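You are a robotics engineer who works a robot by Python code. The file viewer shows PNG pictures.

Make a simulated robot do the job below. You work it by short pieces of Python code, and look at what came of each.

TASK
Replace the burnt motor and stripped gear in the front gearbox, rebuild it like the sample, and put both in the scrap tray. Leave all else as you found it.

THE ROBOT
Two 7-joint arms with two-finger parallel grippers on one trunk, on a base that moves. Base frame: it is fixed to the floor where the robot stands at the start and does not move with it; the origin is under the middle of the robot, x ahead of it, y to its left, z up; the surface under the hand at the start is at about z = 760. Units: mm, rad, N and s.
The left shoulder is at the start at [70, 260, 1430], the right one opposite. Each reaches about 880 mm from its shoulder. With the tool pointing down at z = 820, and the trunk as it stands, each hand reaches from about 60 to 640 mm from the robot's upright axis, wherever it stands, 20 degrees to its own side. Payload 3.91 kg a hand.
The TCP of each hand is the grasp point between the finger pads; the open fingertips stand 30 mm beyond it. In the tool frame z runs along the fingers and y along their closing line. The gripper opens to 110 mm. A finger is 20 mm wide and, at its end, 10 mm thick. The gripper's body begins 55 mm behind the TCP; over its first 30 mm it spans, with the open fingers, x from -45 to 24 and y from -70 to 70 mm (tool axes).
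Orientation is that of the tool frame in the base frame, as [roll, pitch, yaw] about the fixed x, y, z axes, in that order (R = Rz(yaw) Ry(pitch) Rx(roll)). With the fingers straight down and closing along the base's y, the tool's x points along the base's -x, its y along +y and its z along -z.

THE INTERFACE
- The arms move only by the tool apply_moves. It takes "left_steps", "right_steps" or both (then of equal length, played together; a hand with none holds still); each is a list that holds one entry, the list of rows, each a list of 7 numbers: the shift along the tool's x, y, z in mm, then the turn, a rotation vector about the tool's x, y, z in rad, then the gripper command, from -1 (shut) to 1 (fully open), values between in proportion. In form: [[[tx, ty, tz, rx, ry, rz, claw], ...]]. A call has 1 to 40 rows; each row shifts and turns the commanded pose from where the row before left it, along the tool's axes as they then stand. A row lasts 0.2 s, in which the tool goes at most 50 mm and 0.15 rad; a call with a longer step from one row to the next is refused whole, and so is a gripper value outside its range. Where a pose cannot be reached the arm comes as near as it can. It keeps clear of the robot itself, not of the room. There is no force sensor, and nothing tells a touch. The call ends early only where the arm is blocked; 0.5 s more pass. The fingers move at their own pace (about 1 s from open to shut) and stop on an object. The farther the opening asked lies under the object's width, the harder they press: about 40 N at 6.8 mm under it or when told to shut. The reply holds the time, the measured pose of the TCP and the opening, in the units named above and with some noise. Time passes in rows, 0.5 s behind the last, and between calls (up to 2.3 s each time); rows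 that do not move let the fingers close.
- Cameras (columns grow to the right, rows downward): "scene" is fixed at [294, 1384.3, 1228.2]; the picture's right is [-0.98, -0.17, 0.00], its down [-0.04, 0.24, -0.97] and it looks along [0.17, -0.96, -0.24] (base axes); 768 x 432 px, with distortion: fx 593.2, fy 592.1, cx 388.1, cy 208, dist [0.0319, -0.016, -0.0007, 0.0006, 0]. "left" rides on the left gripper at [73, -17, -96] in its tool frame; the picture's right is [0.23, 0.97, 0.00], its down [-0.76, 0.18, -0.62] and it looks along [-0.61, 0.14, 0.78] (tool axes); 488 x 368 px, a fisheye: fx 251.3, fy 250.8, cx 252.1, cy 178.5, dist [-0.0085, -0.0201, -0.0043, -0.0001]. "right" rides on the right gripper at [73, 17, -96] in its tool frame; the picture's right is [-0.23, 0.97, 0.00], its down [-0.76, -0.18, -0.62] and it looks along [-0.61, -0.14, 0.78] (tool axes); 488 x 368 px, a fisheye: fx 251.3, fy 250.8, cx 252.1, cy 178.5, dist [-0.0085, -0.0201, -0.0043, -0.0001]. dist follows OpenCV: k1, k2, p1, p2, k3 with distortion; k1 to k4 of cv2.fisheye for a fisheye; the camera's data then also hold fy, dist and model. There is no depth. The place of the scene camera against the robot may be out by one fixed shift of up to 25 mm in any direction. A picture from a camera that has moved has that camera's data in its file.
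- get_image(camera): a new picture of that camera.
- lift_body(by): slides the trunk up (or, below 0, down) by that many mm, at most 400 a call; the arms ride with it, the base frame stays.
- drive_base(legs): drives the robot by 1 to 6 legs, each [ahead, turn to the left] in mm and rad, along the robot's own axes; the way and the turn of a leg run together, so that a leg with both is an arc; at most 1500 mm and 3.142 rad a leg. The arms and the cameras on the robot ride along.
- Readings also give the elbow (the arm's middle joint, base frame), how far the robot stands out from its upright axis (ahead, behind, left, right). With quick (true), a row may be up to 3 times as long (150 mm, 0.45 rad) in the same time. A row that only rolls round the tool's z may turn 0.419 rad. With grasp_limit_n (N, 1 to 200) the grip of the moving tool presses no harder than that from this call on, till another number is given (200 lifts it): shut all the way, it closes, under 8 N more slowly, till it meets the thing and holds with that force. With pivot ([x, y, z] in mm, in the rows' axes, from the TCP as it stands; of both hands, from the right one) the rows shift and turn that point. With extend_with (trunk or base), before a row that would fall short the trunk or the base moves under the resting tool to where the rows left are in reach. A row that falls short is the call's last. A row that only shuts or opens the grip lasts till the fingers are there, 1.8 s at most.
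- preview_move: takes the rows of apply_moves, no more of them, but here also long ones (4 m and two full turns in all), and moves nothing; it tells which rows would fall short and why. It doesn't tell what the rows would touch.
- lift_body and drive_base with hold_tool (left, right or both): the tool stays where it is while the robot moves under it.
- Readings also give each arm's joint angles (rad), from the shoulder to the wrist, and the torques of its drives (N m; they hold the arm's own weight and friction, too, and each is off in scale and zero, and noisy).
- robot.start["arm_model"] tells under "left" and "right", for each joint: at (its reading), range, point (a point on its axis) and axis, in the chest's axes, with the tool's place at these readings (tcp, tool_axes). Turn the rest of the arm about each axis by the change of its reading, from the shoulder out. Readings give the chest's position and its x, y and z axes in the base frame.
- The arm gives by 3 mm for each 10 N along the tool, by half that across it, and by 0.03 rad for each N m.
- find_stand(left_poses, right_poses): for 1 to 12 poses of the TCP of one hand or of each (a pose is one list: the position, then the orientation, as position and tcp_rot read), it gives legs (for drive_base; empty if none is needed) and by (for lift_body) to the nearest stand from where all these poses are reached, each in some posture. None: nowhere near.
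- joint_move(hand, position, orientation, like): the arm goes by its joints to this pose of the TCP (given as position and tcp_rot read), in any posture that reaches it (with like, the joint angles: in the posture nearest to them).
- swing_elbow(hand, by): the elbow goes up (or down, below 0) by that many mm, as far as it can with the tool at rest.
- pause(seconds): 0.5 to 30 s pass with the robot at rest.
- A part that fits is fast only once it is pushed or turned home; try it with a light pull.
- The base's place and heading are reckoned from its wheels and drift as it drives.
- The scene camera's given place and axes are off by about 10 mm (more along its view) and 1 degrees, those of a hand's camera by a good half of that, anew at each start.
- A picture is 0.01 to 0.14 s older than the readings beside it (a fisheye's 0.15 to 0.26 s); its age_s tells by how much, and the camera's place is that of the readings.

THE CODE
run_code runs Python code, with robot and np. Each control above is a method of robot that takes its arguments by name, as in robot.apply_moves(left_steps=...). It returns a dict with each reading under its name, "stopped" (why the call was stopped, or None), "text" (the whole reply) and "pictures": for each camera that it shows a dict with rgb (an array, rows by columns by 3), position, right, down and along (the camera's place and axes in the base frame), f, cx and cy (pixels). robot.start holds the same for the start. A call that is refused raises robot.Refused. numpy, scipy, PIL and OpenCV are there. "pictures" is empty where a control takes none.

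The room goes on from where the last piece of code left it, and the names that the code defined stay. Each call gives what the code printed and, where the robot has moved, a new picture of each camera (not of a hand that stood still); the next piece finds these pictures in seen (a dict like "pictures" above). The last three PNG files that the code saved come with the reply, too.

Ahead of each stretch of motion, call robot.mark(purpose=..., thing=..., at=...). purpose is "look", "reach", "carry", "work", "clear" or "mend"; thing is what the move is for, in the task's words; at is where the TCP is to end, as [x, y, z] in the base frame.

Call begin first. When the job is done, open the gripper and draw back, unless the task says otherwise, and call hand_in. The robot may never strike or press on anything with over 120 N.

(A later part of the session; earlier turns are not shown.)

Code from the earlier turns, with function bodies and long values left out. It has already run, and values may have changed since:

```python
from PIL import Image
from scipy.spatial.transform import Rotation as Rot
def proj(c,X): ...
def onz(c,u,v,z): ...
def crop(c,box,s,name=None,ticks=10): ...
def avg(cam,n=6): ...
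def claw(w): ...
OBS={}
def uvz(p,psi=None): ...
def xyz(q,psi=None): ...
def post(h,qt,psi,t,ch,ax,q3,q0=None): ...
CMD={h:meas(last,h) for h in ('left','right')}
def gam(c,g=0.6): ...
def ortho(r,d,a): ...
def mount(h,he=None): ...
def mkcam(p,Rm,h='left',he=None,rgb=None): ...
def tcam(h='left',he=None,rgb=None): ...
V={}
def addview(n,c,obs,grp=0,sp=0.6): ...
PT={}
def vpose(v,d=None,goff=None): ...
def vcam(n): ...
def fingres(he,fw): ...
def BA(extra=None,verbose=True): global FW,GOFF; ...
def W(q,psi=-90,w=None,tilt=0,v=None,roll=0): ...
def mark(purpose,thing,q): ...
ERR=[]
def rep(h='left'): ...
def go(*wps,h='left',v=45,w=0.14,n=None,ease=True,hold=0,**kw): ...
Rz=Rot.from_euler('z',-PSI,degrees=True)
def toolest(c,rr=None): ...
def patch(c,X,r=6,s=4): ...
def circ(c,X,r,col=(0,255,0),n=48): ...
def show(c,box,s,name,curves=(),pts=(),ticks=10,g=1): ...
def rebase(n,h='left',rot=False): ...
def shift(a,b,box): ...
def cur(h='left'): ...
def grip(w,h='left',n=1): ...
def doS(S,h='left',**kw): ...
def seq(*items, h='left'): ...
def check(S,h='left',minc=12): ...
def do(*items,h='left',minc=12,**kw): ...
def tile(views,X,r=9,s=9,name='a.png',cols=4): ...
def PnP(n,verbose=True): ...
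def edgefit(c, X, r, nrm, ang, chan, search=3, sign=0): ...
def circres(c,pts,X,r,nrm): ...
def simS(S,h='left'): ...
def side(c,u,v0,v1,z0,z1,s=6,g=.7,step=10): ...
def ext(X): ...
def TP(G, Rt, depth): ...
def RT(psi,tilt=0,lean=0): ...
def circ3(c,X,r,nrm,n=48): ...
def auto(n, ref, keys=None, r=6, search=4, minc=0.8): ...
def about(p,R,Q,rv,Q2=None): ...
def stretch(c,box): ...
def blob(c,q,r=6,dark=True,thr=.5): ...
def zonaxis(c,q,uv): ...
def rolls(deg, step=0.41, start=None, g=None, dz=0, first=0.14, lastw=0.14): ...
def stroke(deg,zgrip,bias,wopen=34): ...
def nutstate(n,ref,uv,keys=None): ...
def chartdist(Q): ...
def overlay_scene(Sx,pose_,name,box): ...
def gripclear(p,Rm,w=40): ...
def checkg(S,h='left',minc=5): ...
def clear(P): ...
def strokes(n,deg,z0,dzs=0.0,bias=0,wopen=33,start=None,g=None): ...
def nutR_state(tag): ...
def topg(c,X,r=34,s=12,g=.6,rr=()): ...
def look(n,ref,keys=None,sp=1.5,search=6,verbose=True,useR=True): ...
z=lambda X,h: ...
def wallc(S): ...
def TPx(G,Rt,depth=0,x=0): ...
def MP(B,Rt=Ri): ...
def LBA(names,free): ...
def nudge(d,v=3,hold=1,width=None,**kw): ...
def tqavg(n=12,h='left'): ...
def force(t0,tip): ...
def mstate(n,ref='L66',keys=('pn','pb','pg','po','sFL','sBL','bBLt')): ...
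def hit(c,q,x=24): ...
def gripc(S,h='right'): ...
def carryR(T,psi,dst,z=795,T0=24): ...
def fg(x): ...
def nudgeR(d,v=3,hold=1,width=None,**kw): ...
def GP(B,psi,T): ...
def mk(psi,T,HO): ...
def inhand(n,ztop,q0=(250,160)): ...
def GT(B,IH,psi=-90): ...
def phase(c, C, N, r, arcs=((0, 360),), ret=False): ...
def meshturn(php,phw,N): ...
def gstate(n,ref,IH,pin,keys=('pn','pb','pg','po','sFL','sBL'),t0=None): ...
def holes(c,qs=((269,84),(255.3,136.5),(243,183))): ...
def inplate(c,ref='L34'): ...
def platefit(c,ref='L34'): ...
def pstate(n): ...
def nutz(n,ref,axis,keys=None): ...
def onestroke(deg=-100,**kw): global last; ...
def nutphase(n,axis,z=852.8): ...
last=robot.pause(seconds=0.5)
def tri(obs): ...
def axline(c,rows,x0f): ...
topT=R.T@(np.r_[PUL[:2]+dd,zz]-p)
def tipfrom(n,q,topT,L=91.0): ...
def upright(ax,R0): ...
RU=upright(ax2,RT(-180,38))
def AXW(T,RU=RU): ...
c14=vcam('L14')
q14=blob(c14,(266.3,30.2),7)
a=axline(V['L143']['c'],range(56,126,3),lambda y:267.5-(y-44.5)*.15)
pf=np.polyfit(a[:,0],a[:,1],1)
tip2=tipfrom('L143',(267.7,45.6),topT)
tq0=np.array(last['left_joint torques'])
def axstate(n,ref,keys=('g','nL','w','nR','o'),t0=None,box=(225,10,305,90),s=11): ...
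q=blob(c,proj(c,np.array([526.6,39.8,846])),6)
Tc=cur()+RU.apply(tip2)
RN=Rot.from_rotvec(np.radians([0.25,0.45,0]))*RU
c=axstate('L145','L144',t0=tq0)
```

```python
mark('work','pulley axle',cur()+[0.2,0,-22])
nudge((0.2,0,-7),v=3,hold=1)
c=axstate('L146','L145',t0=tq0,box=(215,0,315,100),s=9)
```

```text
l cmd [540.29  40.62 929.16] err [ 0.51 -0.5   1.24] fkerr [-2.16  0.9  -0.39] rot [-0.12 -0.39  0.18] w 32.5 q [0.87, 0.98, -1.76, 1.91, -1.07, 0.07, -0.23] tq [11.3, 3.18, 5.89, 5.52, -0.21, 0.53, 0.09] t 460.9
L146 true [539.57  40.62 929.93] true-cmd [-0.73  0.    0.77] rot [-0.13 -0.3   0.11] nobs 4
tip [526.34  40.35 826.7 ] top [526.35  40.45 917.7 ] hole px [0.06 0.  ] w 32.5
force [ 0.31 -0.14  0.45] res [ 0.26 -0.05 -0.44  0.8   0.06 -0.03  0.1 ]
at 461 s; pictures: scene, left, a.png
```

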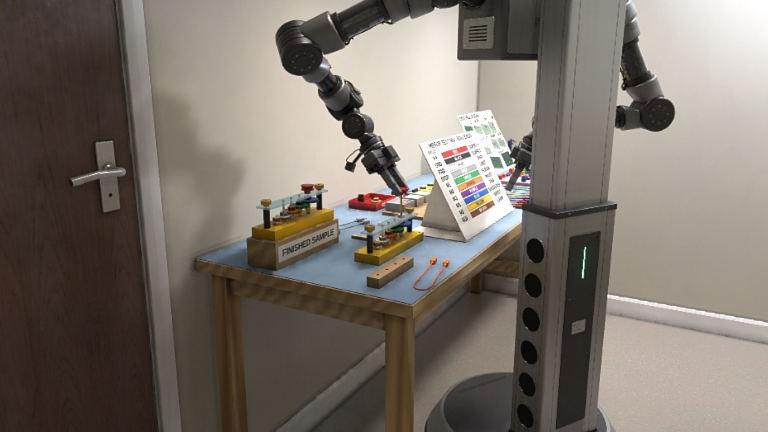

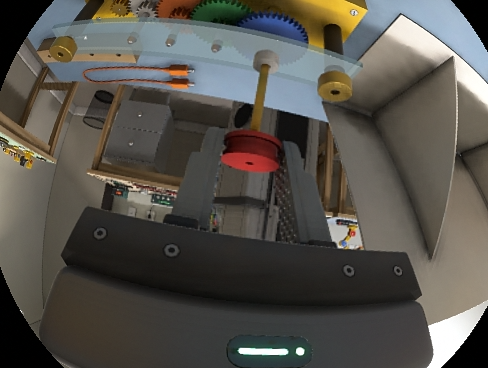

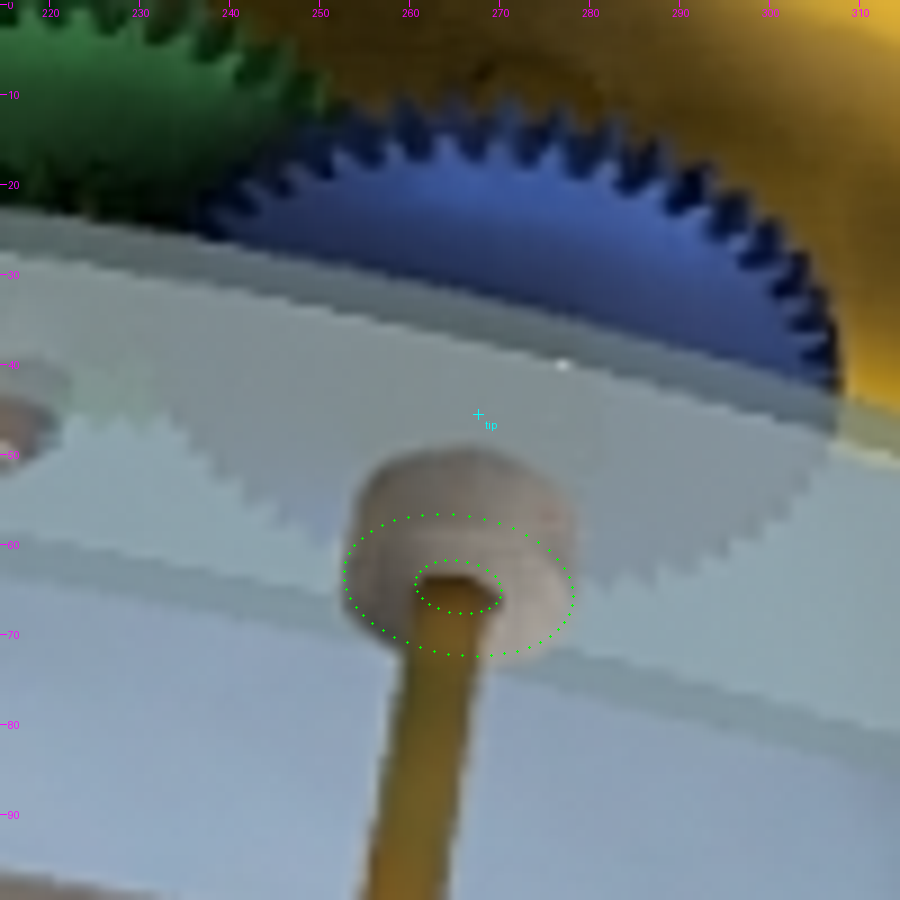

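```python
mark('work','pulley axle',cur()+[0,0,-16])
nudge((0,0,-16),v=4,hold=1)
c=axstate('L147','L146',t0=tq0,box=(215,0,315,100),s=9)
```

```text
l cmd [540.29  40.62 913.16] err [-0.54 -1.15  0.24] fkerr [-2.92  0.27  0.4 ] rot [-0.14 -0.27  0.17] w 32.5 q [0.85, 0.96, -1.77, 1.86, -1.05, 0.07, -0.26] tq [11.04, 3.46, 6.02, 5.66, -0.16, 0.53, 0.13] t 462.2
L147 true [539.37  39.44 914.74] true-cmd [-0.93 -1.18  1.57] rot [-0.15 -0.23  0.11] nobs 4
tip [526.02  39.15 811.52] top [526.14  39.27 902.52] hole px [0.05 0.  ] w 32.5
force [ 0.38 -0.1   0.64] res [ 0.05  0.27 -0.29  0.94  0.1  -0.02  0.14]
at 462 s; pictures: scene, left, a.png
```

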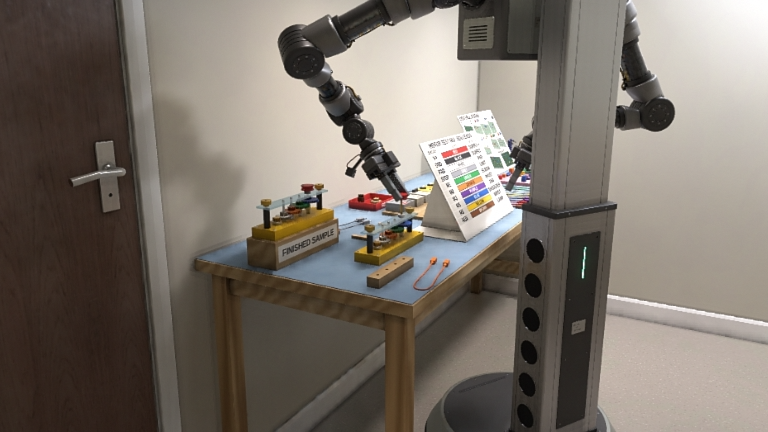

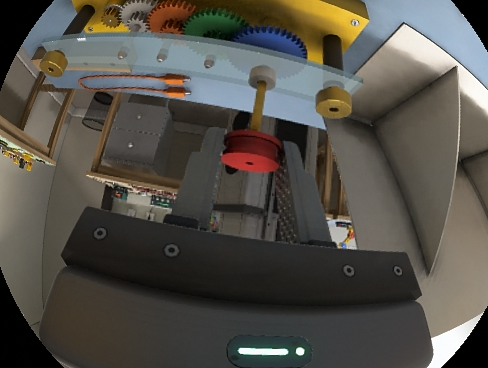

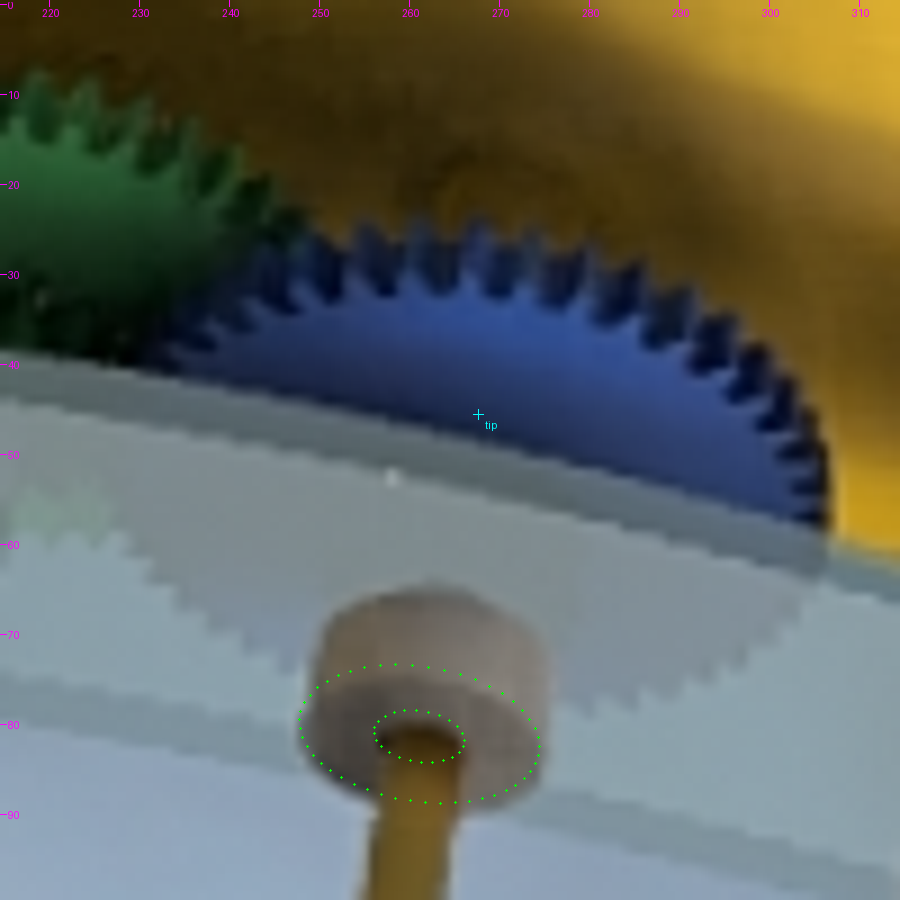

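```python
mark('work','pulley axle',cur()+[0.4,0.8,-24])
nudge((0.4,0.8,-24),v=6,hold=1)
c=axstate('L148','L13',keys=('sBR','nR','o','g','cf','bBRt','bBRb','w'),t0=tq0,box=(205,20,325,140),s=8)
```

```text
l cmd [540.69  41.42 889.16] err [-1.   -1.12  0.24] fkerr [-2.89  1.9   0.18] rot [-0.28 -0.29  0.19] w 32.5 q [0.81, 0.93, -1.78, 1.77, -1.02, 0.07, -0.32] tq [10.5, 3.74, 4.85, 4.69, -0.8, 0.45, 0.12] t 463.7
L148 true [538.03  41.17 889.88] true-cmd [-2.66 -0.25  0.71] rot [-0.25 -0.21  0.13] nobs 7
tip [524.65  40.68 786.67] top [524.8   40.97 877.67] hole px [0.1  0.02] w 32.5
force [ 0.81 -1.74  1.12] res [ 0.36 -0.1  -0.54  0.22  0.03 -0.    0.05]
at 464 s; pictures: scene, left, a.png
```

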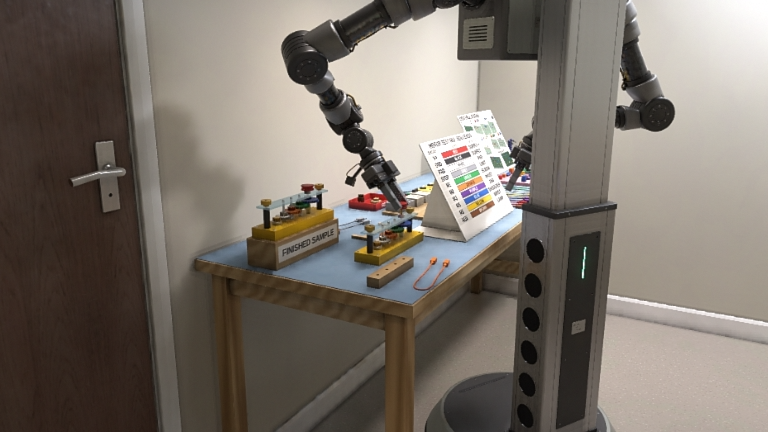

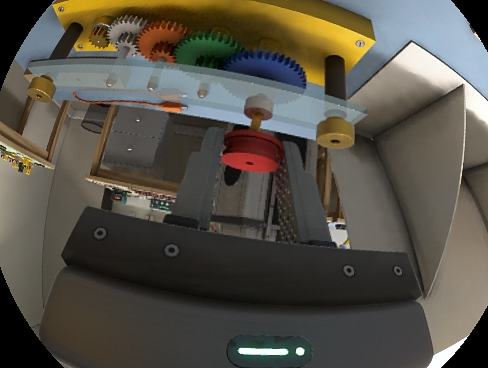

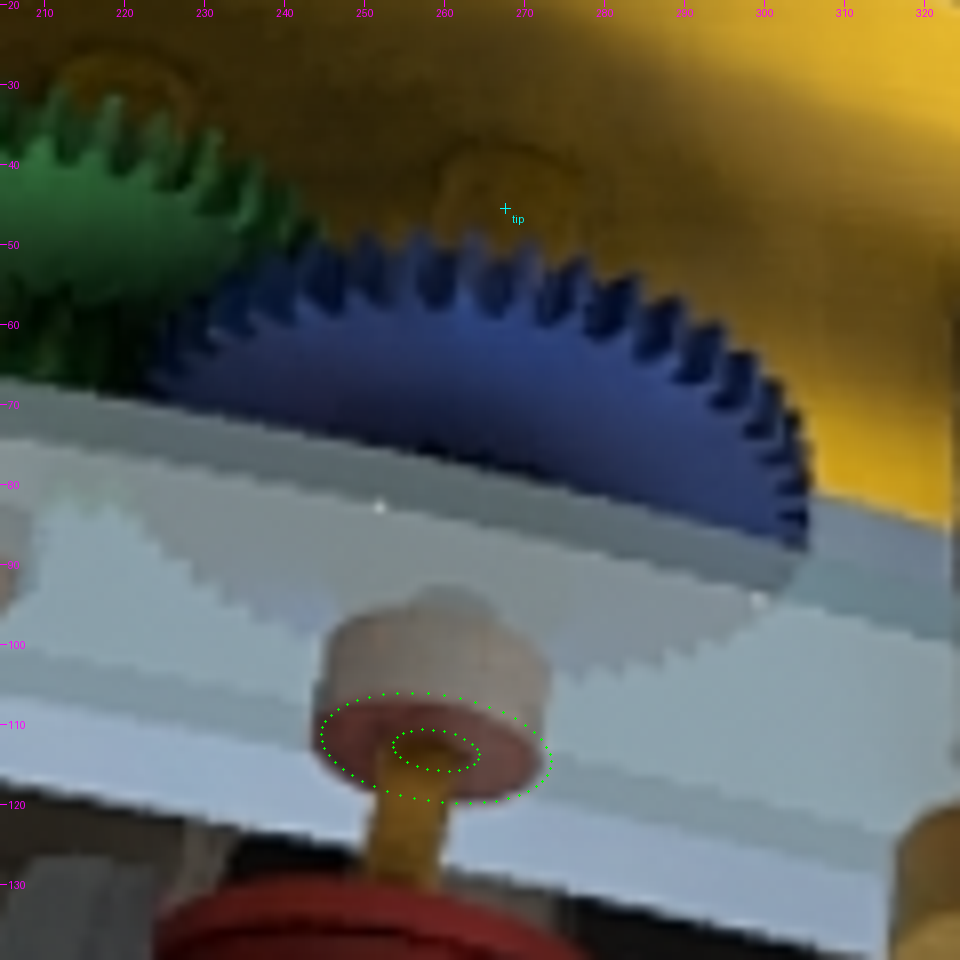

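```python
mark('work','pulley axle',cur()+[1.2,-0.2,-1])
nudge((1.2,-0.2,-1),v=1.5,hold=1)
KE=('sBR','nR','o','g','cf','bBRt','bBRb','w')
c=axstate('L149','L13',keys=KE,t0=tq0,box=(205,20,325,140),s=8)
```

```text
l cmd [541.89  41.22 888.16] err [-0.21 -1.23  0.54] fkerr [-3.11  1.8   0.04] rot [-0.26 -0.08  0.16] w 32.5 q [0.81, 0.92, -1.78, 1.76, -1.02, 0.08, -0.32] tq [12.32, 4.51, 5.24, 3.86, -0.94, 0.24, 0.15] t 464.6
L149 true [539.43  41.18 887.99] true-cmd [-2.47 -0.03 -0.17] rot [-0.22 -0.08  0.11] nobs 8
tip [525.81  40.75 784.81] top [526.17  41.   875.81] hole px [0.05 0.02] w 32.5
force [-1.64 -2.33 -2.01] res [ 0.65 -0.3  -0.87 -0.27  0.03  0.03  0.04]
at 465 s; pictures: scene, a.png
```

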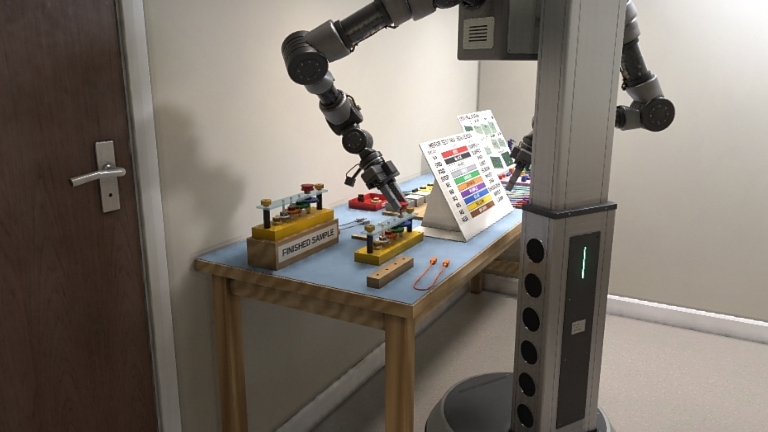

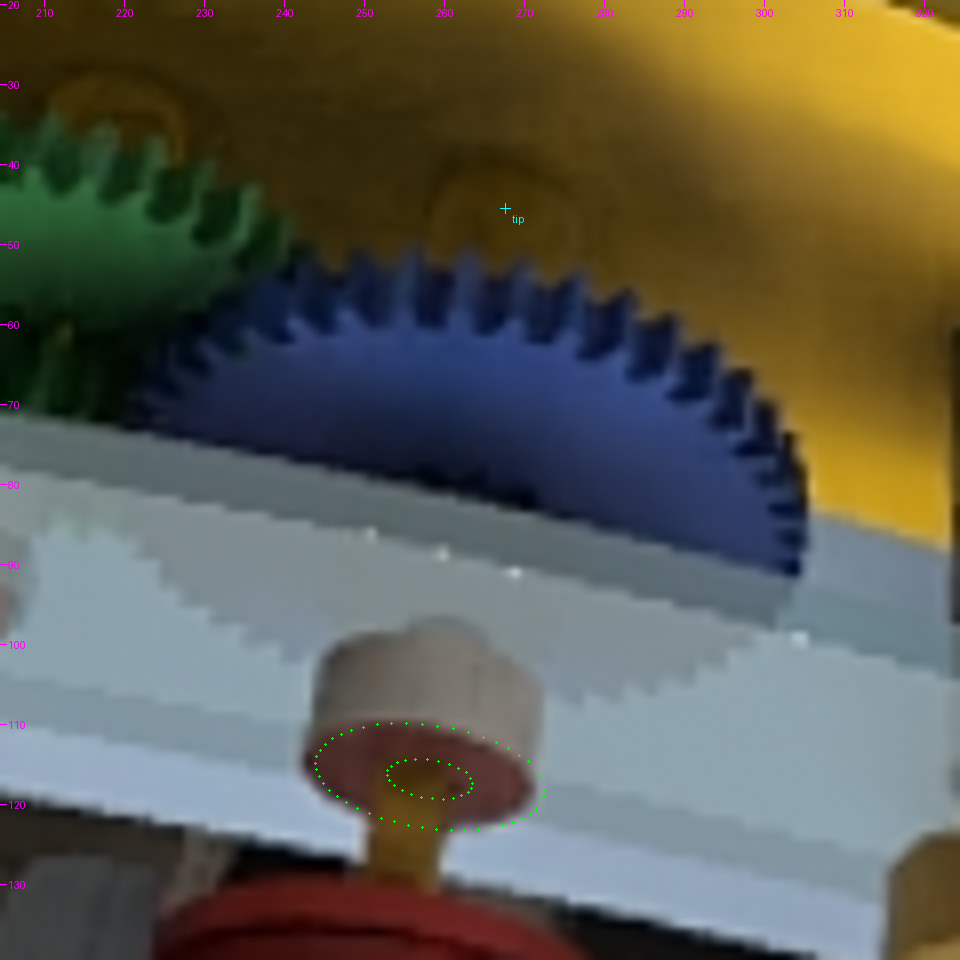

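```python
mark('work','pulley axle',cur()+[0.2,-0.3,-6])
nudge((0.2,-0.3,-6),v=2.5,hold=1)
c=axstate('L150','L13',keys=KE,t0=tq0,box=(205,30,325,150),s=8)
```

```text
l cmd [542.09  40.92 882.16] err [-0.43 -0.52  1.94] fkerr [-1.83  1.75  0.22] rot [-0.24 -0.23  0.3 ] w 32.5 q [0.8, 0.92, -1.78, 1.74, -1.02, 0.08, -0.33] tq [12.26, 4.35, 5.39, 1.86, -0.43, -0.23, 0.06] t 465.7
L150 true [539.78  41.13 883.61] true-cmd [-2.32  0.21  1.45] rot [-0.2  -0.11  0.18] nobs 8
tip [526.21  40.73 780.43] top [526.52  40.93 871.43] hole px [0.08 0.02] w 32.5
force [-2.03 -1.61  1.97] res [ 0.6  -0.11 -0.87 -1.48  0.01  0.1  -0.01]
at 466 s; pictures: scene, left, a.png
```

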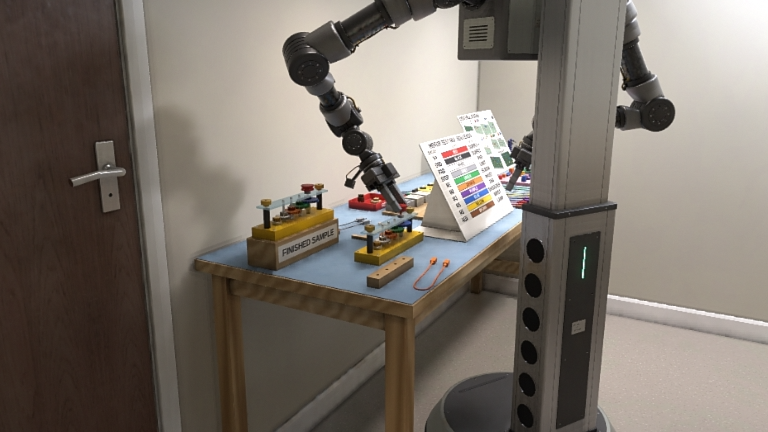

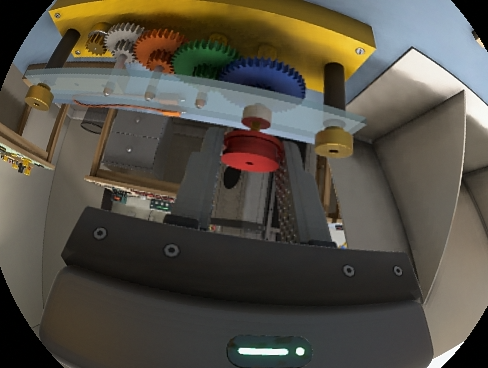

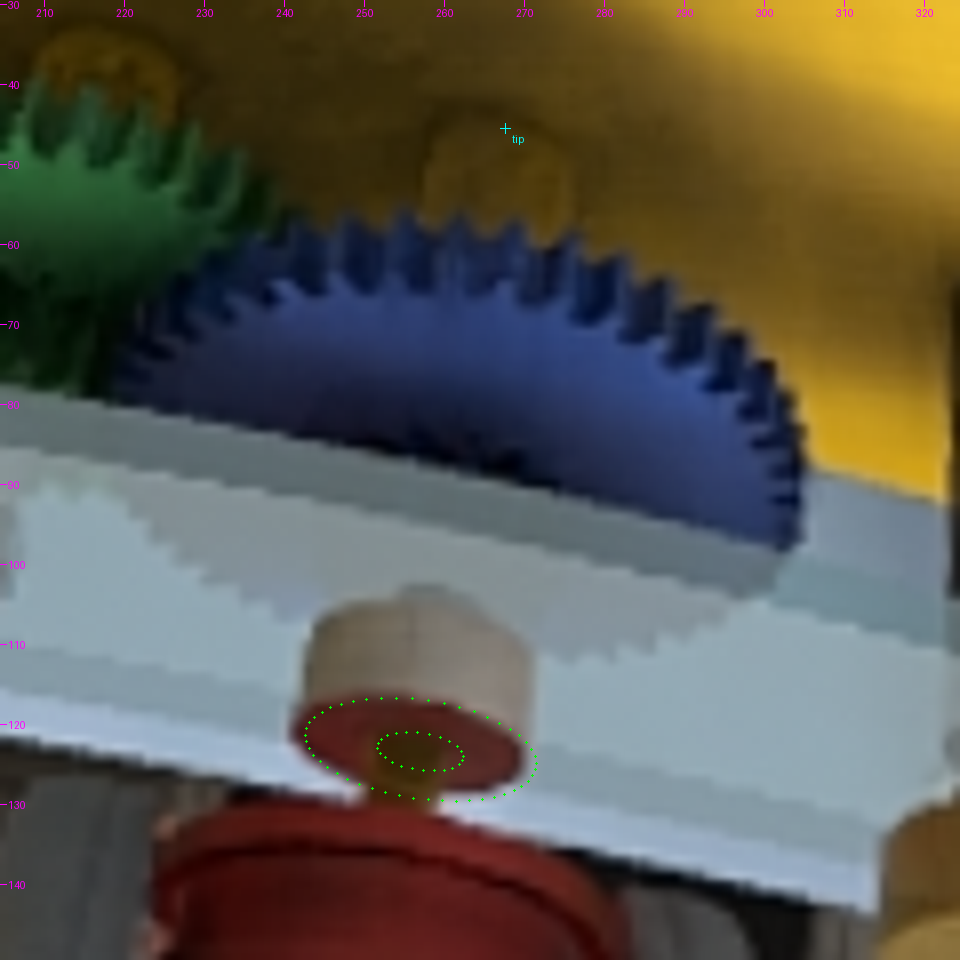

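```python
mark('work','pulley axle',cur()+[-0.2,-0.2,-7])
nudge((-0.2,-0.2,-7),v=2.5,hold=1)
c=axstate('L151','L13',keys=KE,t0=tq0,box=(205,40,325,180),s=7)
```

```text
l cmd [541.89  40.72 875.16] err [-0.49 -0.82  1.94] fkerr [-2.34  2.41  1.5 ] rot [-0.17 -0.15  0.19] w 32.5 q [0.79, 0.91, -1.78, 1.72, -1.01, 0.08, -0.34] tq [12.37, 4.28, 5.1, 2.69, -0.4, -0.12, 0.06] t 466.9
L151 true [539.76  41.01 877.56] true-cmd [-2.13  0.3   2.4 ] rot [-0.12 -0.16  0.11] nobs 7
tip [526.27  40.76 774.36] top [526.52  40.85 865.36] hole px [-0.    0.01] w 32.5
force [-1.76 -1.42  1.49] res [ 0.73 -0.06 -1.19 -0.86  0.03  0.07  0.  ]
at 467 s; pictures: scene, left, a.png
```

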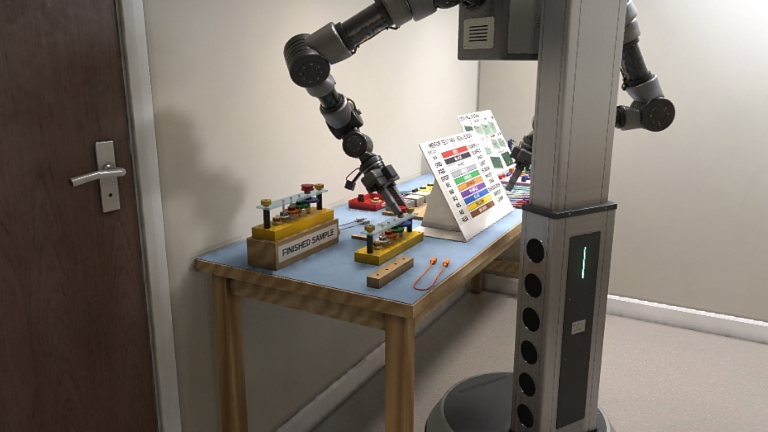

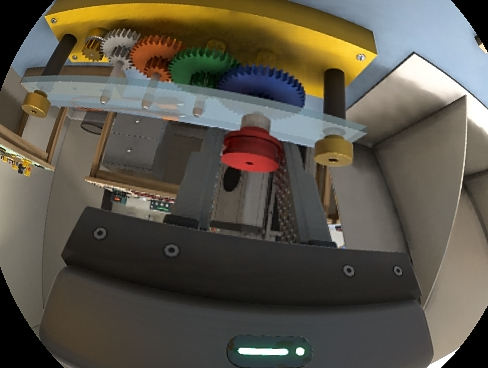

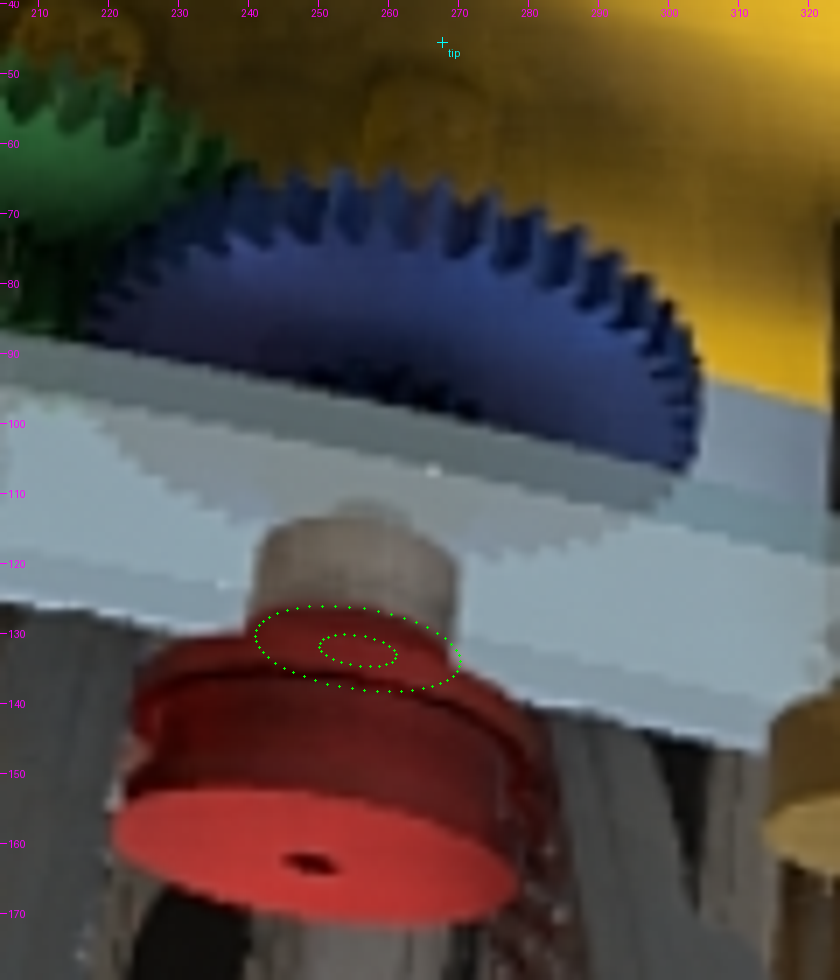

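```python
mark('work','pulley axle',cur()+[-0.3,0,-7.5])
nudge((-0.3,0,-7.5),v=2.5,hold=2)
c=axstate('L152','L13',keys=KE,t0=tq0,box=(205,40,325,180),s=7)
```

```text
l cmd [541.59  40.72 867.66] err [-1.64 -0.24  5.44] fkerr [-1.77  2.12  4.27] rot [0.01 0.16 0.12] w 32.5 q [0.79, 0.89, -1.78, 1.7, -1.01, 0.09, -0.35] tq [10.71, 3.27, 4.67, 0.75, 1.06, -1.4, 0.05] t 468.4
L152 true [539.56  40.2  872.34] true-cmd [-2.03 -0.52  4.68] rot [ 0.03  0.14 -0.01] nobs 7
tip [525.55  40.26 769.21] top [526.25  40.09 860.21] hole px [-0.04  0.01] w 32.5
force [-0.89  0.39 14.93] res [ 0.56  0.46 -1.21 -0.85  0.1   0.1   0.09]
at 468 s; pictures: scene, left, a.png
```

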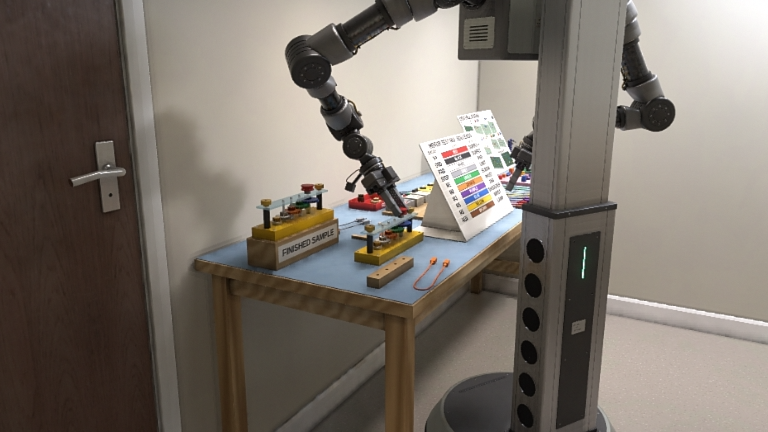

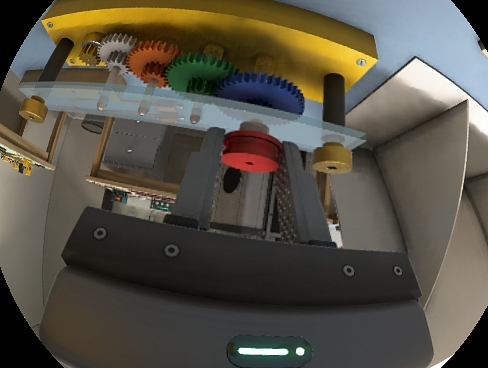

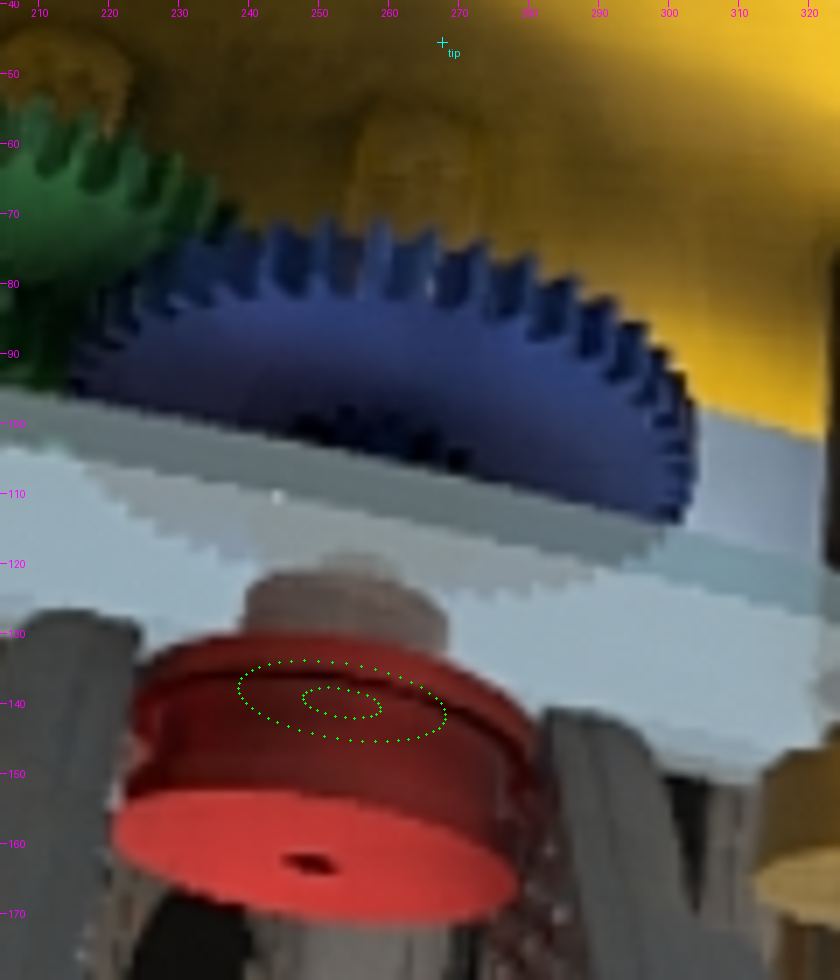

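```python
mark('work','pulley axle',cur()+[0,0,7])
nudge((0,0,7),v=3,hold=2)
c=axstate('L153','L13',keys=KE,t0=tq0,box=(205,40,325,180),s=7)
print([ (np.round(e[1],1).tolist(),np.round(e[2],1).tolist()) for e in ERR[:40] if e[0]=='left' and abs(e[1][1]-40)<40])
```

```text
l cmd [541.59  40.72 874.66] err [-0.49 -1.55  0.84] fkerr [-2.29  1.17  0.42] rot [-0.13 -0.21  0.17] w 32.5 q [0.79, 0.9, -1.78, 1.71, -1.01, 0.08, -0.34] tq [12.07, 3.63, 6.11, 4.35, -0.42, 0.46, -0.01] t 469.7
L153 true [539.38  40.56 874.74] true-cmd [-2.22 -0.15  0.08] rot [-0.12 -0.13  0.13] nobs 7
tip [525.85  40.32 771.55] top [526.13  40.39 862.55] hole px [0.09 0.03] w 32.5
force [-0.85 -0.6  -1.26] res [ 0.34 -0.17 -0.49 -0.21 -0.01  0.01 -0.02]
[([525.0, 53.0, 905.0], [4.2, -2.9, -0.7]), ([526.5, 38.5, 876.5], [-0.7, 3.2, -1.6]), ([526.5, 38.5, 876.0], [1.1, -0.9, 0.8]), ([526.5, 38.5, 888.0], [0.0, 1.0, 1.2]), ([515.0, 78.0, 915.0], [2.1, -2.2, -0.8]), ([588.0, 42.0, 848.0], [-0.0, -0.4, -0.2]), ([539.9, 30.7, 887.0], [1.6, -0.7, 0.5]), ([541.4, 31.6, 886.1], [-0.5, -1.6, 1.3]), ([539.7, 39.3, 888.4], [0.9, -1.3, 0.4]), ([539.4, 40.6, 879.4], [0.6, 0.0, 0.7]), ([539.4, 40.7, 969.4], [-1.3, -0.6, 1.3]), ([526.3, 12.0, 890.0], [2.6, -3.7, 0.9]), ([526.4, 40.4, 866.0], [0.5, -2.7, -0.7])]
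at 470 s; pictures: scene, a.png
```

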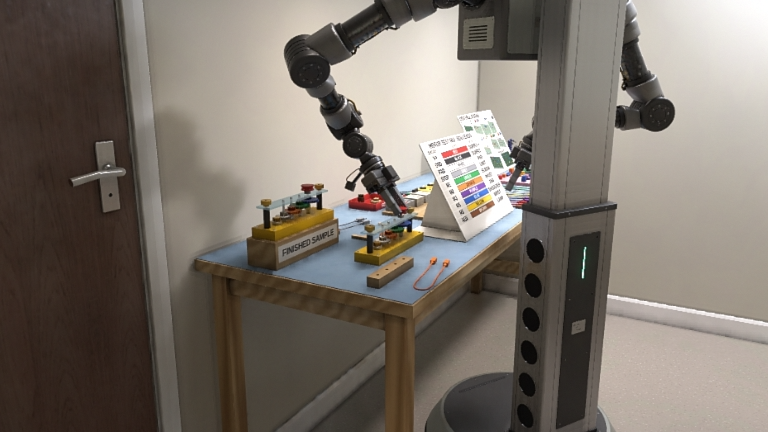

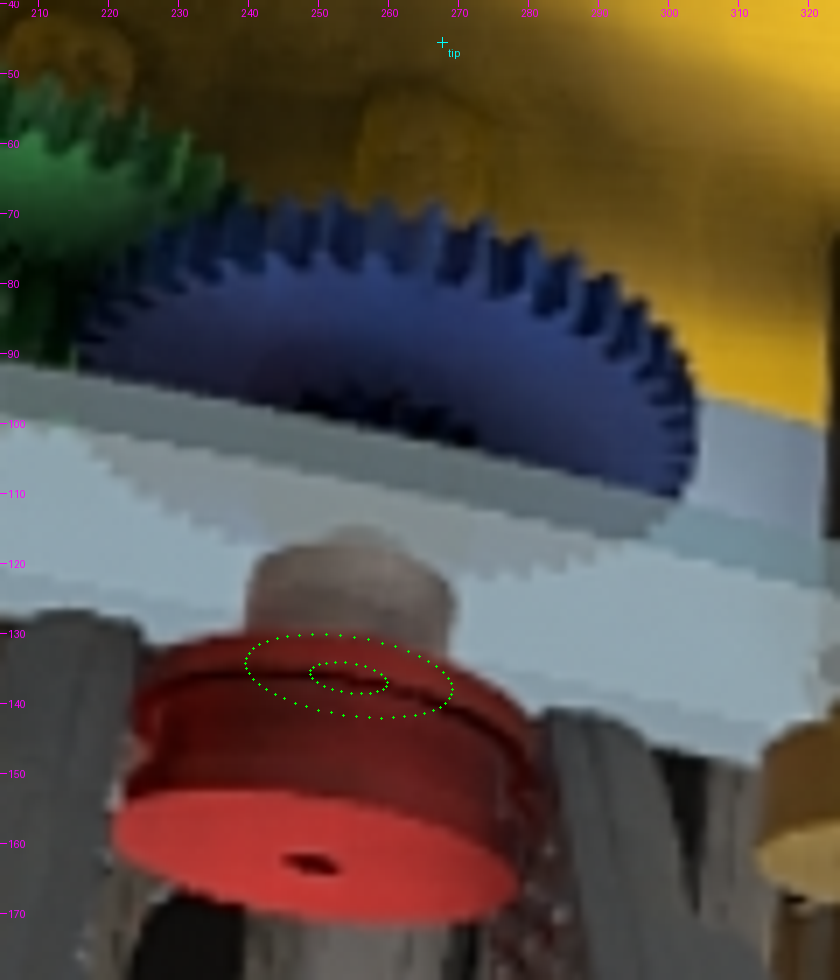

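```python
mark('work','pulley axle',cur()+[0,0,-9.7])
nudge((0,0,-9.7),v=3.5,hold=2)
c=axstate('L154','L13',keys=KE,t0=tq0,box=(205,40,325,180),s=7)
```

```text
l cmd [541.59  40.72 864.96] err [-0.12 -2.69  8.14] fkerr [-0.36  0.99  6.76] rot [0.02 0.09 0.19] w 32.5 q [0.79, 0.89, -1.78, 1.69, -1.01, 0.09, -0.35] tq [10.19, 3.27, 4.45, 0.38, 1.29, -1.58, 0.06] t 471.0
L154 true [539.49  40.03 872.26] true-cmd [-2.1  -0.69  7.3 ] rot [0.03 0.2  0.01] nobs 7
tip [525.36  40.08 769.14] top [526.17  39.92 860.14] hole px [-0.15 -0.  ] w 32.5
force [-0.54  0.64 17.38] res [ 0.47  0.74 -1.23 -0.94  0.13  0.12  0.12]
at 471 s; pictures: scene, a.png
```

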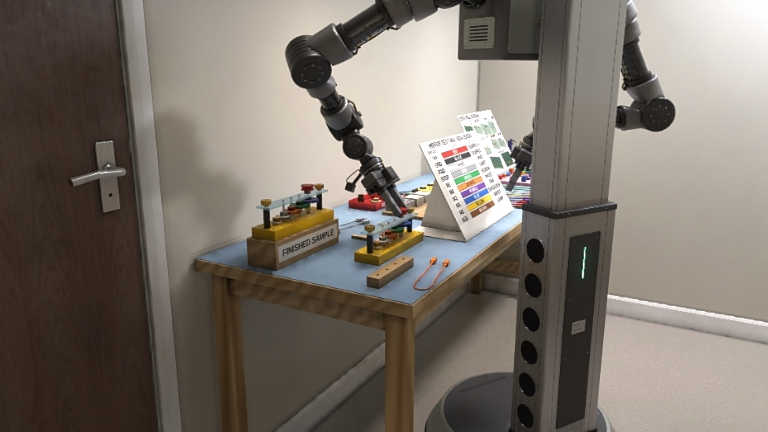

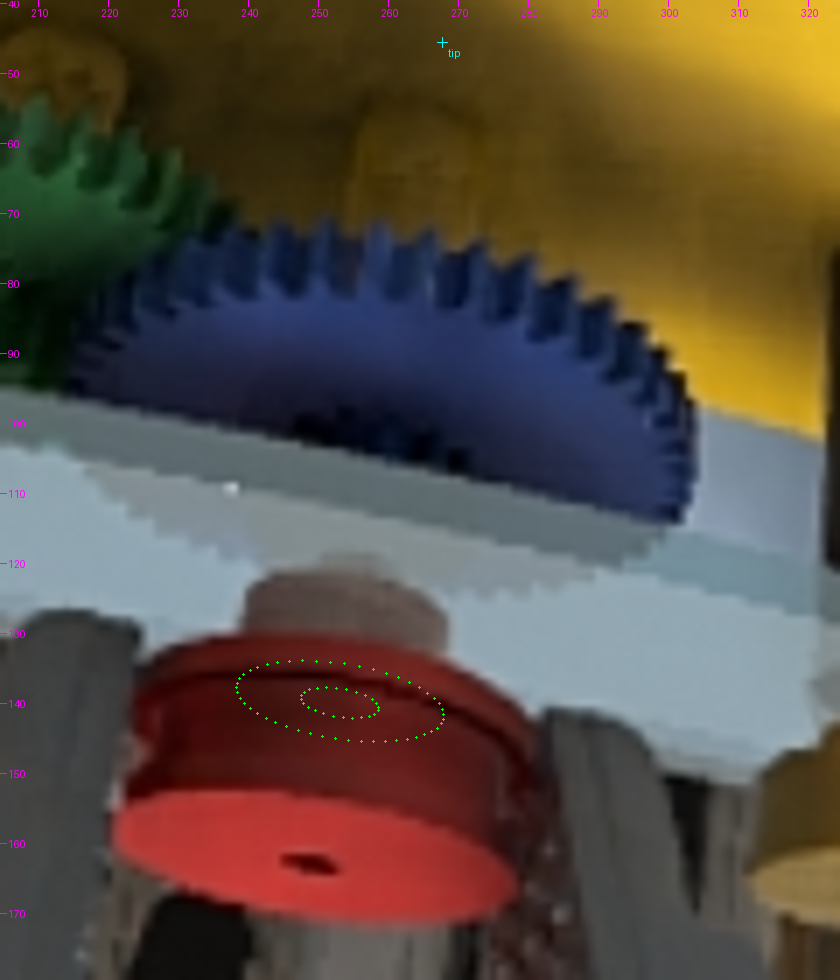

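```python
q=cur();R0=CMD['left'][1];zt=(Rz*R0).apply([0,0,1.])
q1=np.r_[q[:2],871.4]
mark('clear','pulley',(560,95,945))
S=seq(('m',[(xyz(q1),R0,None)],dict(v=4)),('g',43),('m',[(xyz(q1-22*zt+[0,0,6]),R0,claw(46),12),(xyz(np.array([562,60,925.])),Rz.inv()*RT(-180,32),claw(60),25),(xyz(np.array([555,100,945.])),Rz.inv()*RT(-180,20),claw(70),25)],dict(v=25)),('h',1))
print(gripc(S,'left'));check(S);doS(S)
c=look('L155','L143',('g','nL','w','nR'))
crop(gam(c,.8),(0,0,488,220),3,'a.png',50)
```

```text
[ 88.  87.  86.  86.  86.  87.  87.  86.  92. 104. 112. 112.]
l cmd [555. 100. 945.] err [-0.22 -0.73  1.2 ] fkerr [-2.45  1.93  0.72] rot [-0.14 -0.11  0.09] w 69.6 q [0.83, 1.21, -1.75, 2.17, -1.0, -0.33, -0.24] tq [7.74, 4.78, 4.99, 5.4, -0.14, 0.21, 0.07] t 474.7
L155 pose [553.4   99.81 945.96] d [-0.04 -1.1   0.16 -0.72  0.03 -0.61] res {'g': [-0.1, 0.6], 'nL': [0.1, -0.9], 'nR': [-0.0, 0.2]}
L155 true [553.4   99.81 945.96] true-cmd [-1.6  -0.19  0.96] rot [-0.18 -0.03  0.04] nobs 3
at 475 s; pictures: scene, left, a.png
```

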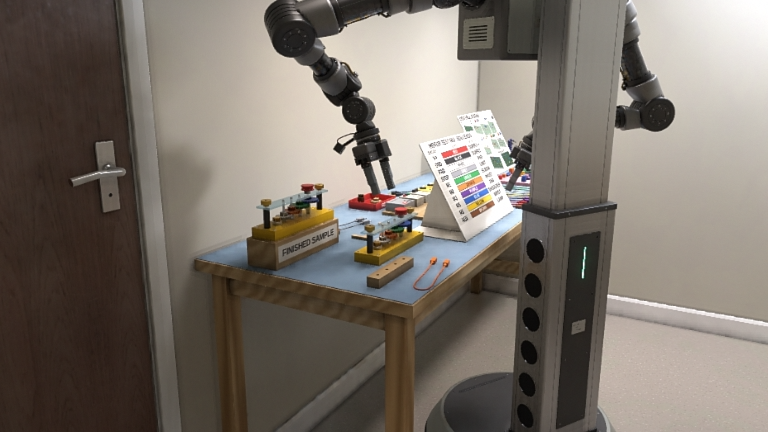

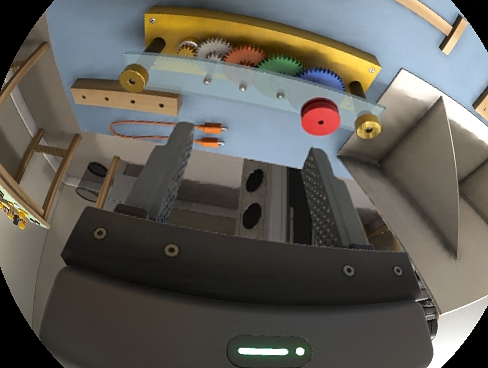

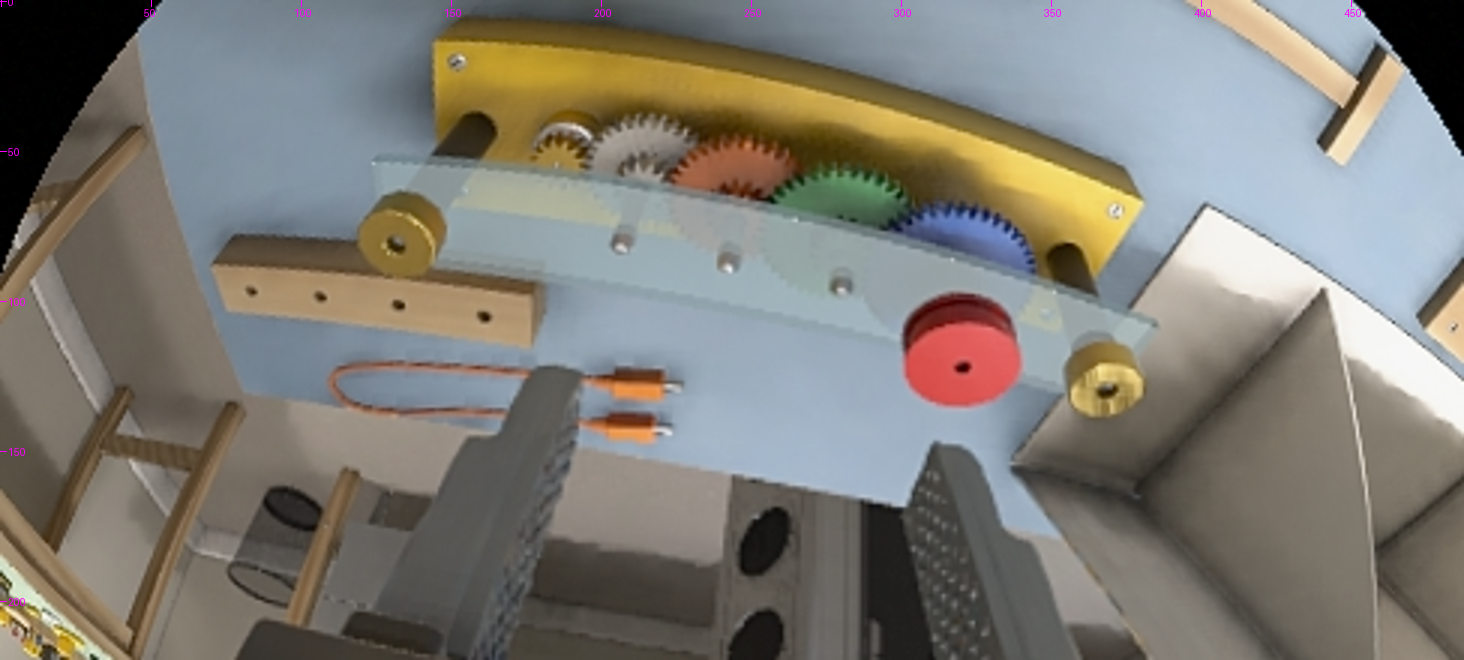

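```python
q=blob(c,proj(c,np.array([526.4,40.4,860.5])),6);print('pulley top',zonaxis(c,q,(526.4,40.4)))
for k,ax in [('nL',(526,206.4)),('nR',(526.4,-11.5))]:
    q=blob(c,proj(c,PT[k]),6);print(k,zonaxis(c,q,ax))
cs=avg('scene',8);s0=robot.start['pictures']['scene']
a=crop(gam(s0,.9),(235,165,555,305),4.5,None,0);b=crop(gam(cs,.9),(235,165,555,305),4.5,None,0)
im=Image.new('RGB',(1440,1260));im.paste(a,(0,0));im.paste(b,(0,630));im.save('a.png')
print([k for k in OBS][:60]);print(list(V)[:30])
```

```text
pulley top (np.float64(861.1494234469601), array([ 0.21, -0.37]))
nL (np.float64(853.0517177146239), array([-0.3 , -0.46]))
nR (np.float64(854.5896238320182), array([ 0.46, -0.48]))
['1l', '1r', '1s', '2l', '2r', '2s', '3l', '3s', '4l', '4s', '5l', '6l', '6s', '7l', '7s', '8l', '8s', '9l', '9s', '10l', '11l', '12l', '13l', '14l', '14s', '15l', '15s', '16l', '16s', '17l', '18l', '19l', '19s', '20l', '21l', '21_0l', '21_1l', '21_2l', '22l', '22s', '23l', '24l', '24s', '25l', '25s', '26l', '26s', '26_0l', '26_1l', '26_2l', '27_0l', '27_1l', '28_0l', '29l', '29s', '30l', '31l', 'L32l', 'L32s', 'L33l']
['L0', 'L1', 'L2', 'L3', 'L4', 'L5', 'L6', 'L7', 'L8', 'L9', 'L10', 'L11', 'L12', 'L13', 'L14', 'L15', 'L16', 'L18', 'L19', 'L20', 'L21', 'L21_0', 'L21_1', 'L21_2', 'L22', 'L24', 'L25', 'L26', 'L26_0', 'L26_1']
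at 475 s; pictures: a.png
```

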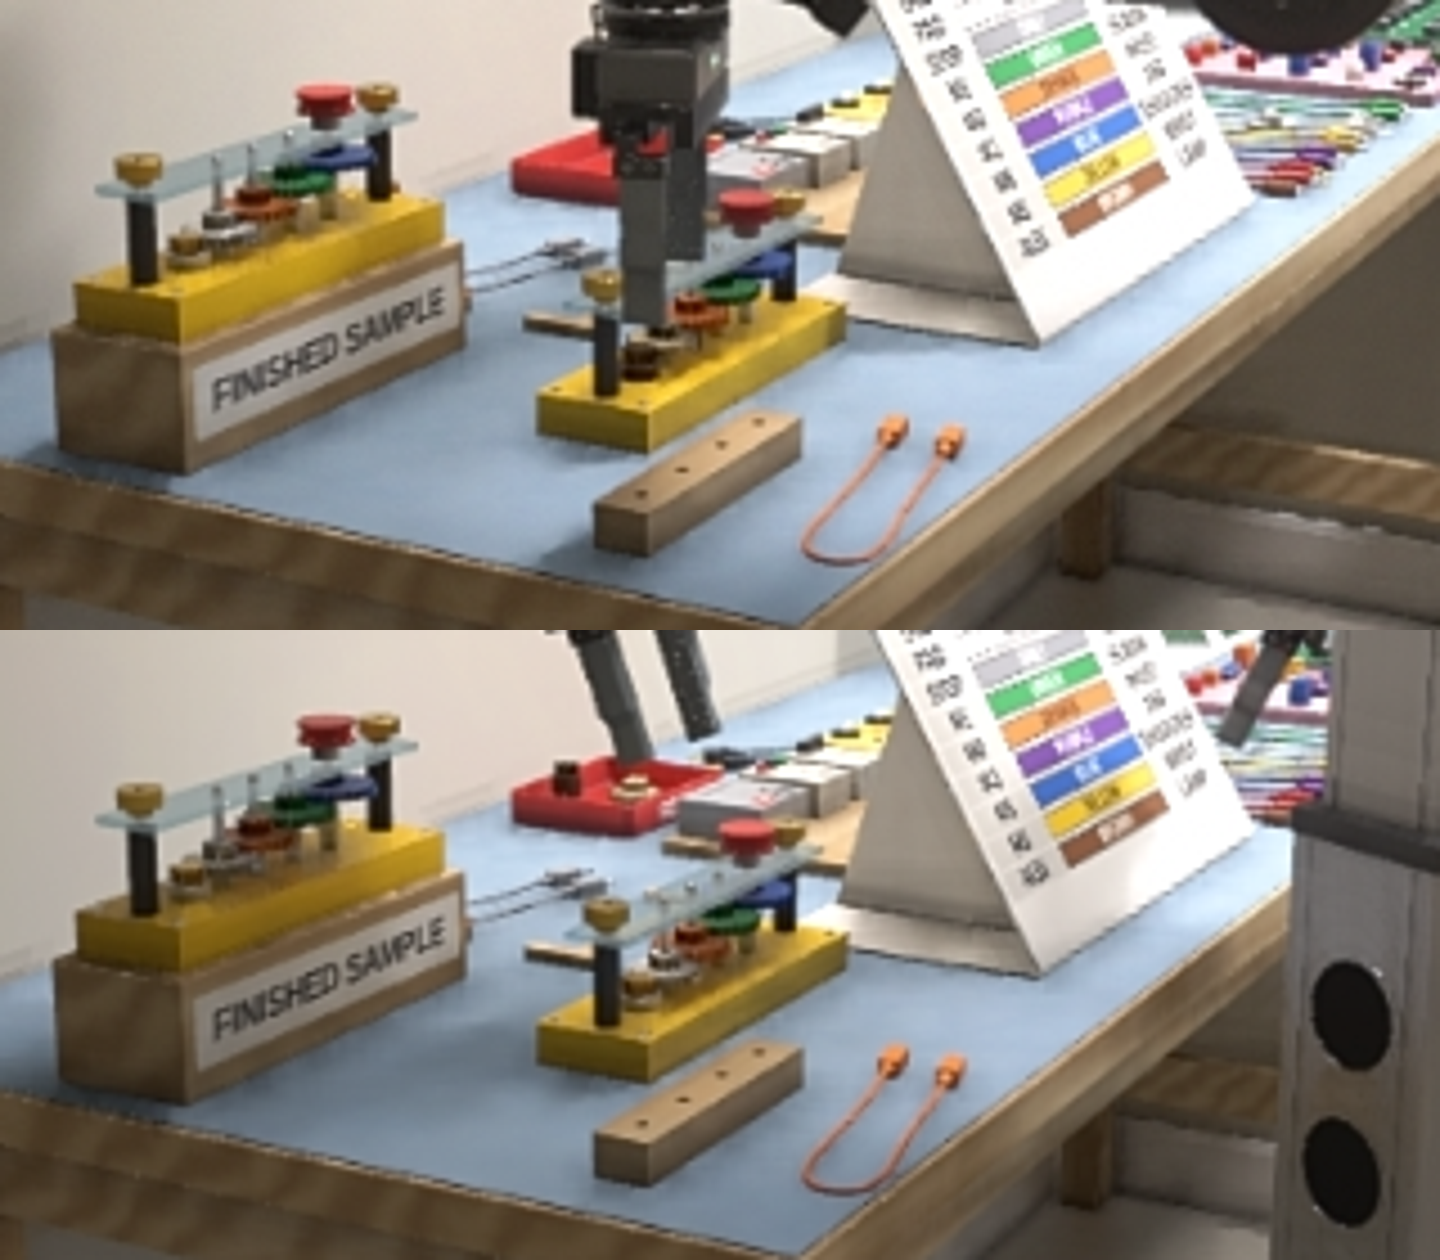

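```python
ims=[side(vcam(k),526.3,230,-40,780,875,s=5,g=.6) for k in ['L13','L150']]
im=Image.new('RGB',(ims[0].width,ims[0].height*2));[im.paste(x,(0,x.height*i)) for i,x in enumerate(ims)];im.save('a.png')
ims=[side(vcam(k),526.3,15,-35,825,865,s=14,g=.6,step=5) for k in ['L13','L150','L14','L143']]
im=Image.new('RGB',(ims[0].width*2,ims[0].height*2));[im.paste(x,(x.width*(i%2),x.height*(i//2))) for i,x in enumerate(ims)];im.save('b.png')
a=crop(gam(cs,.8),(245,178,340,248),8,None,0);b=crop(gam(cs,.8),(345,200,440,270),8,None,0)
im=Image.new('RGB',(1520,560));im.paste(a,(0,0));im.paste(b,(760,0));im.save('c.png')
```

```text
at 475 s; pictures: a.png, b.png, c.png
```

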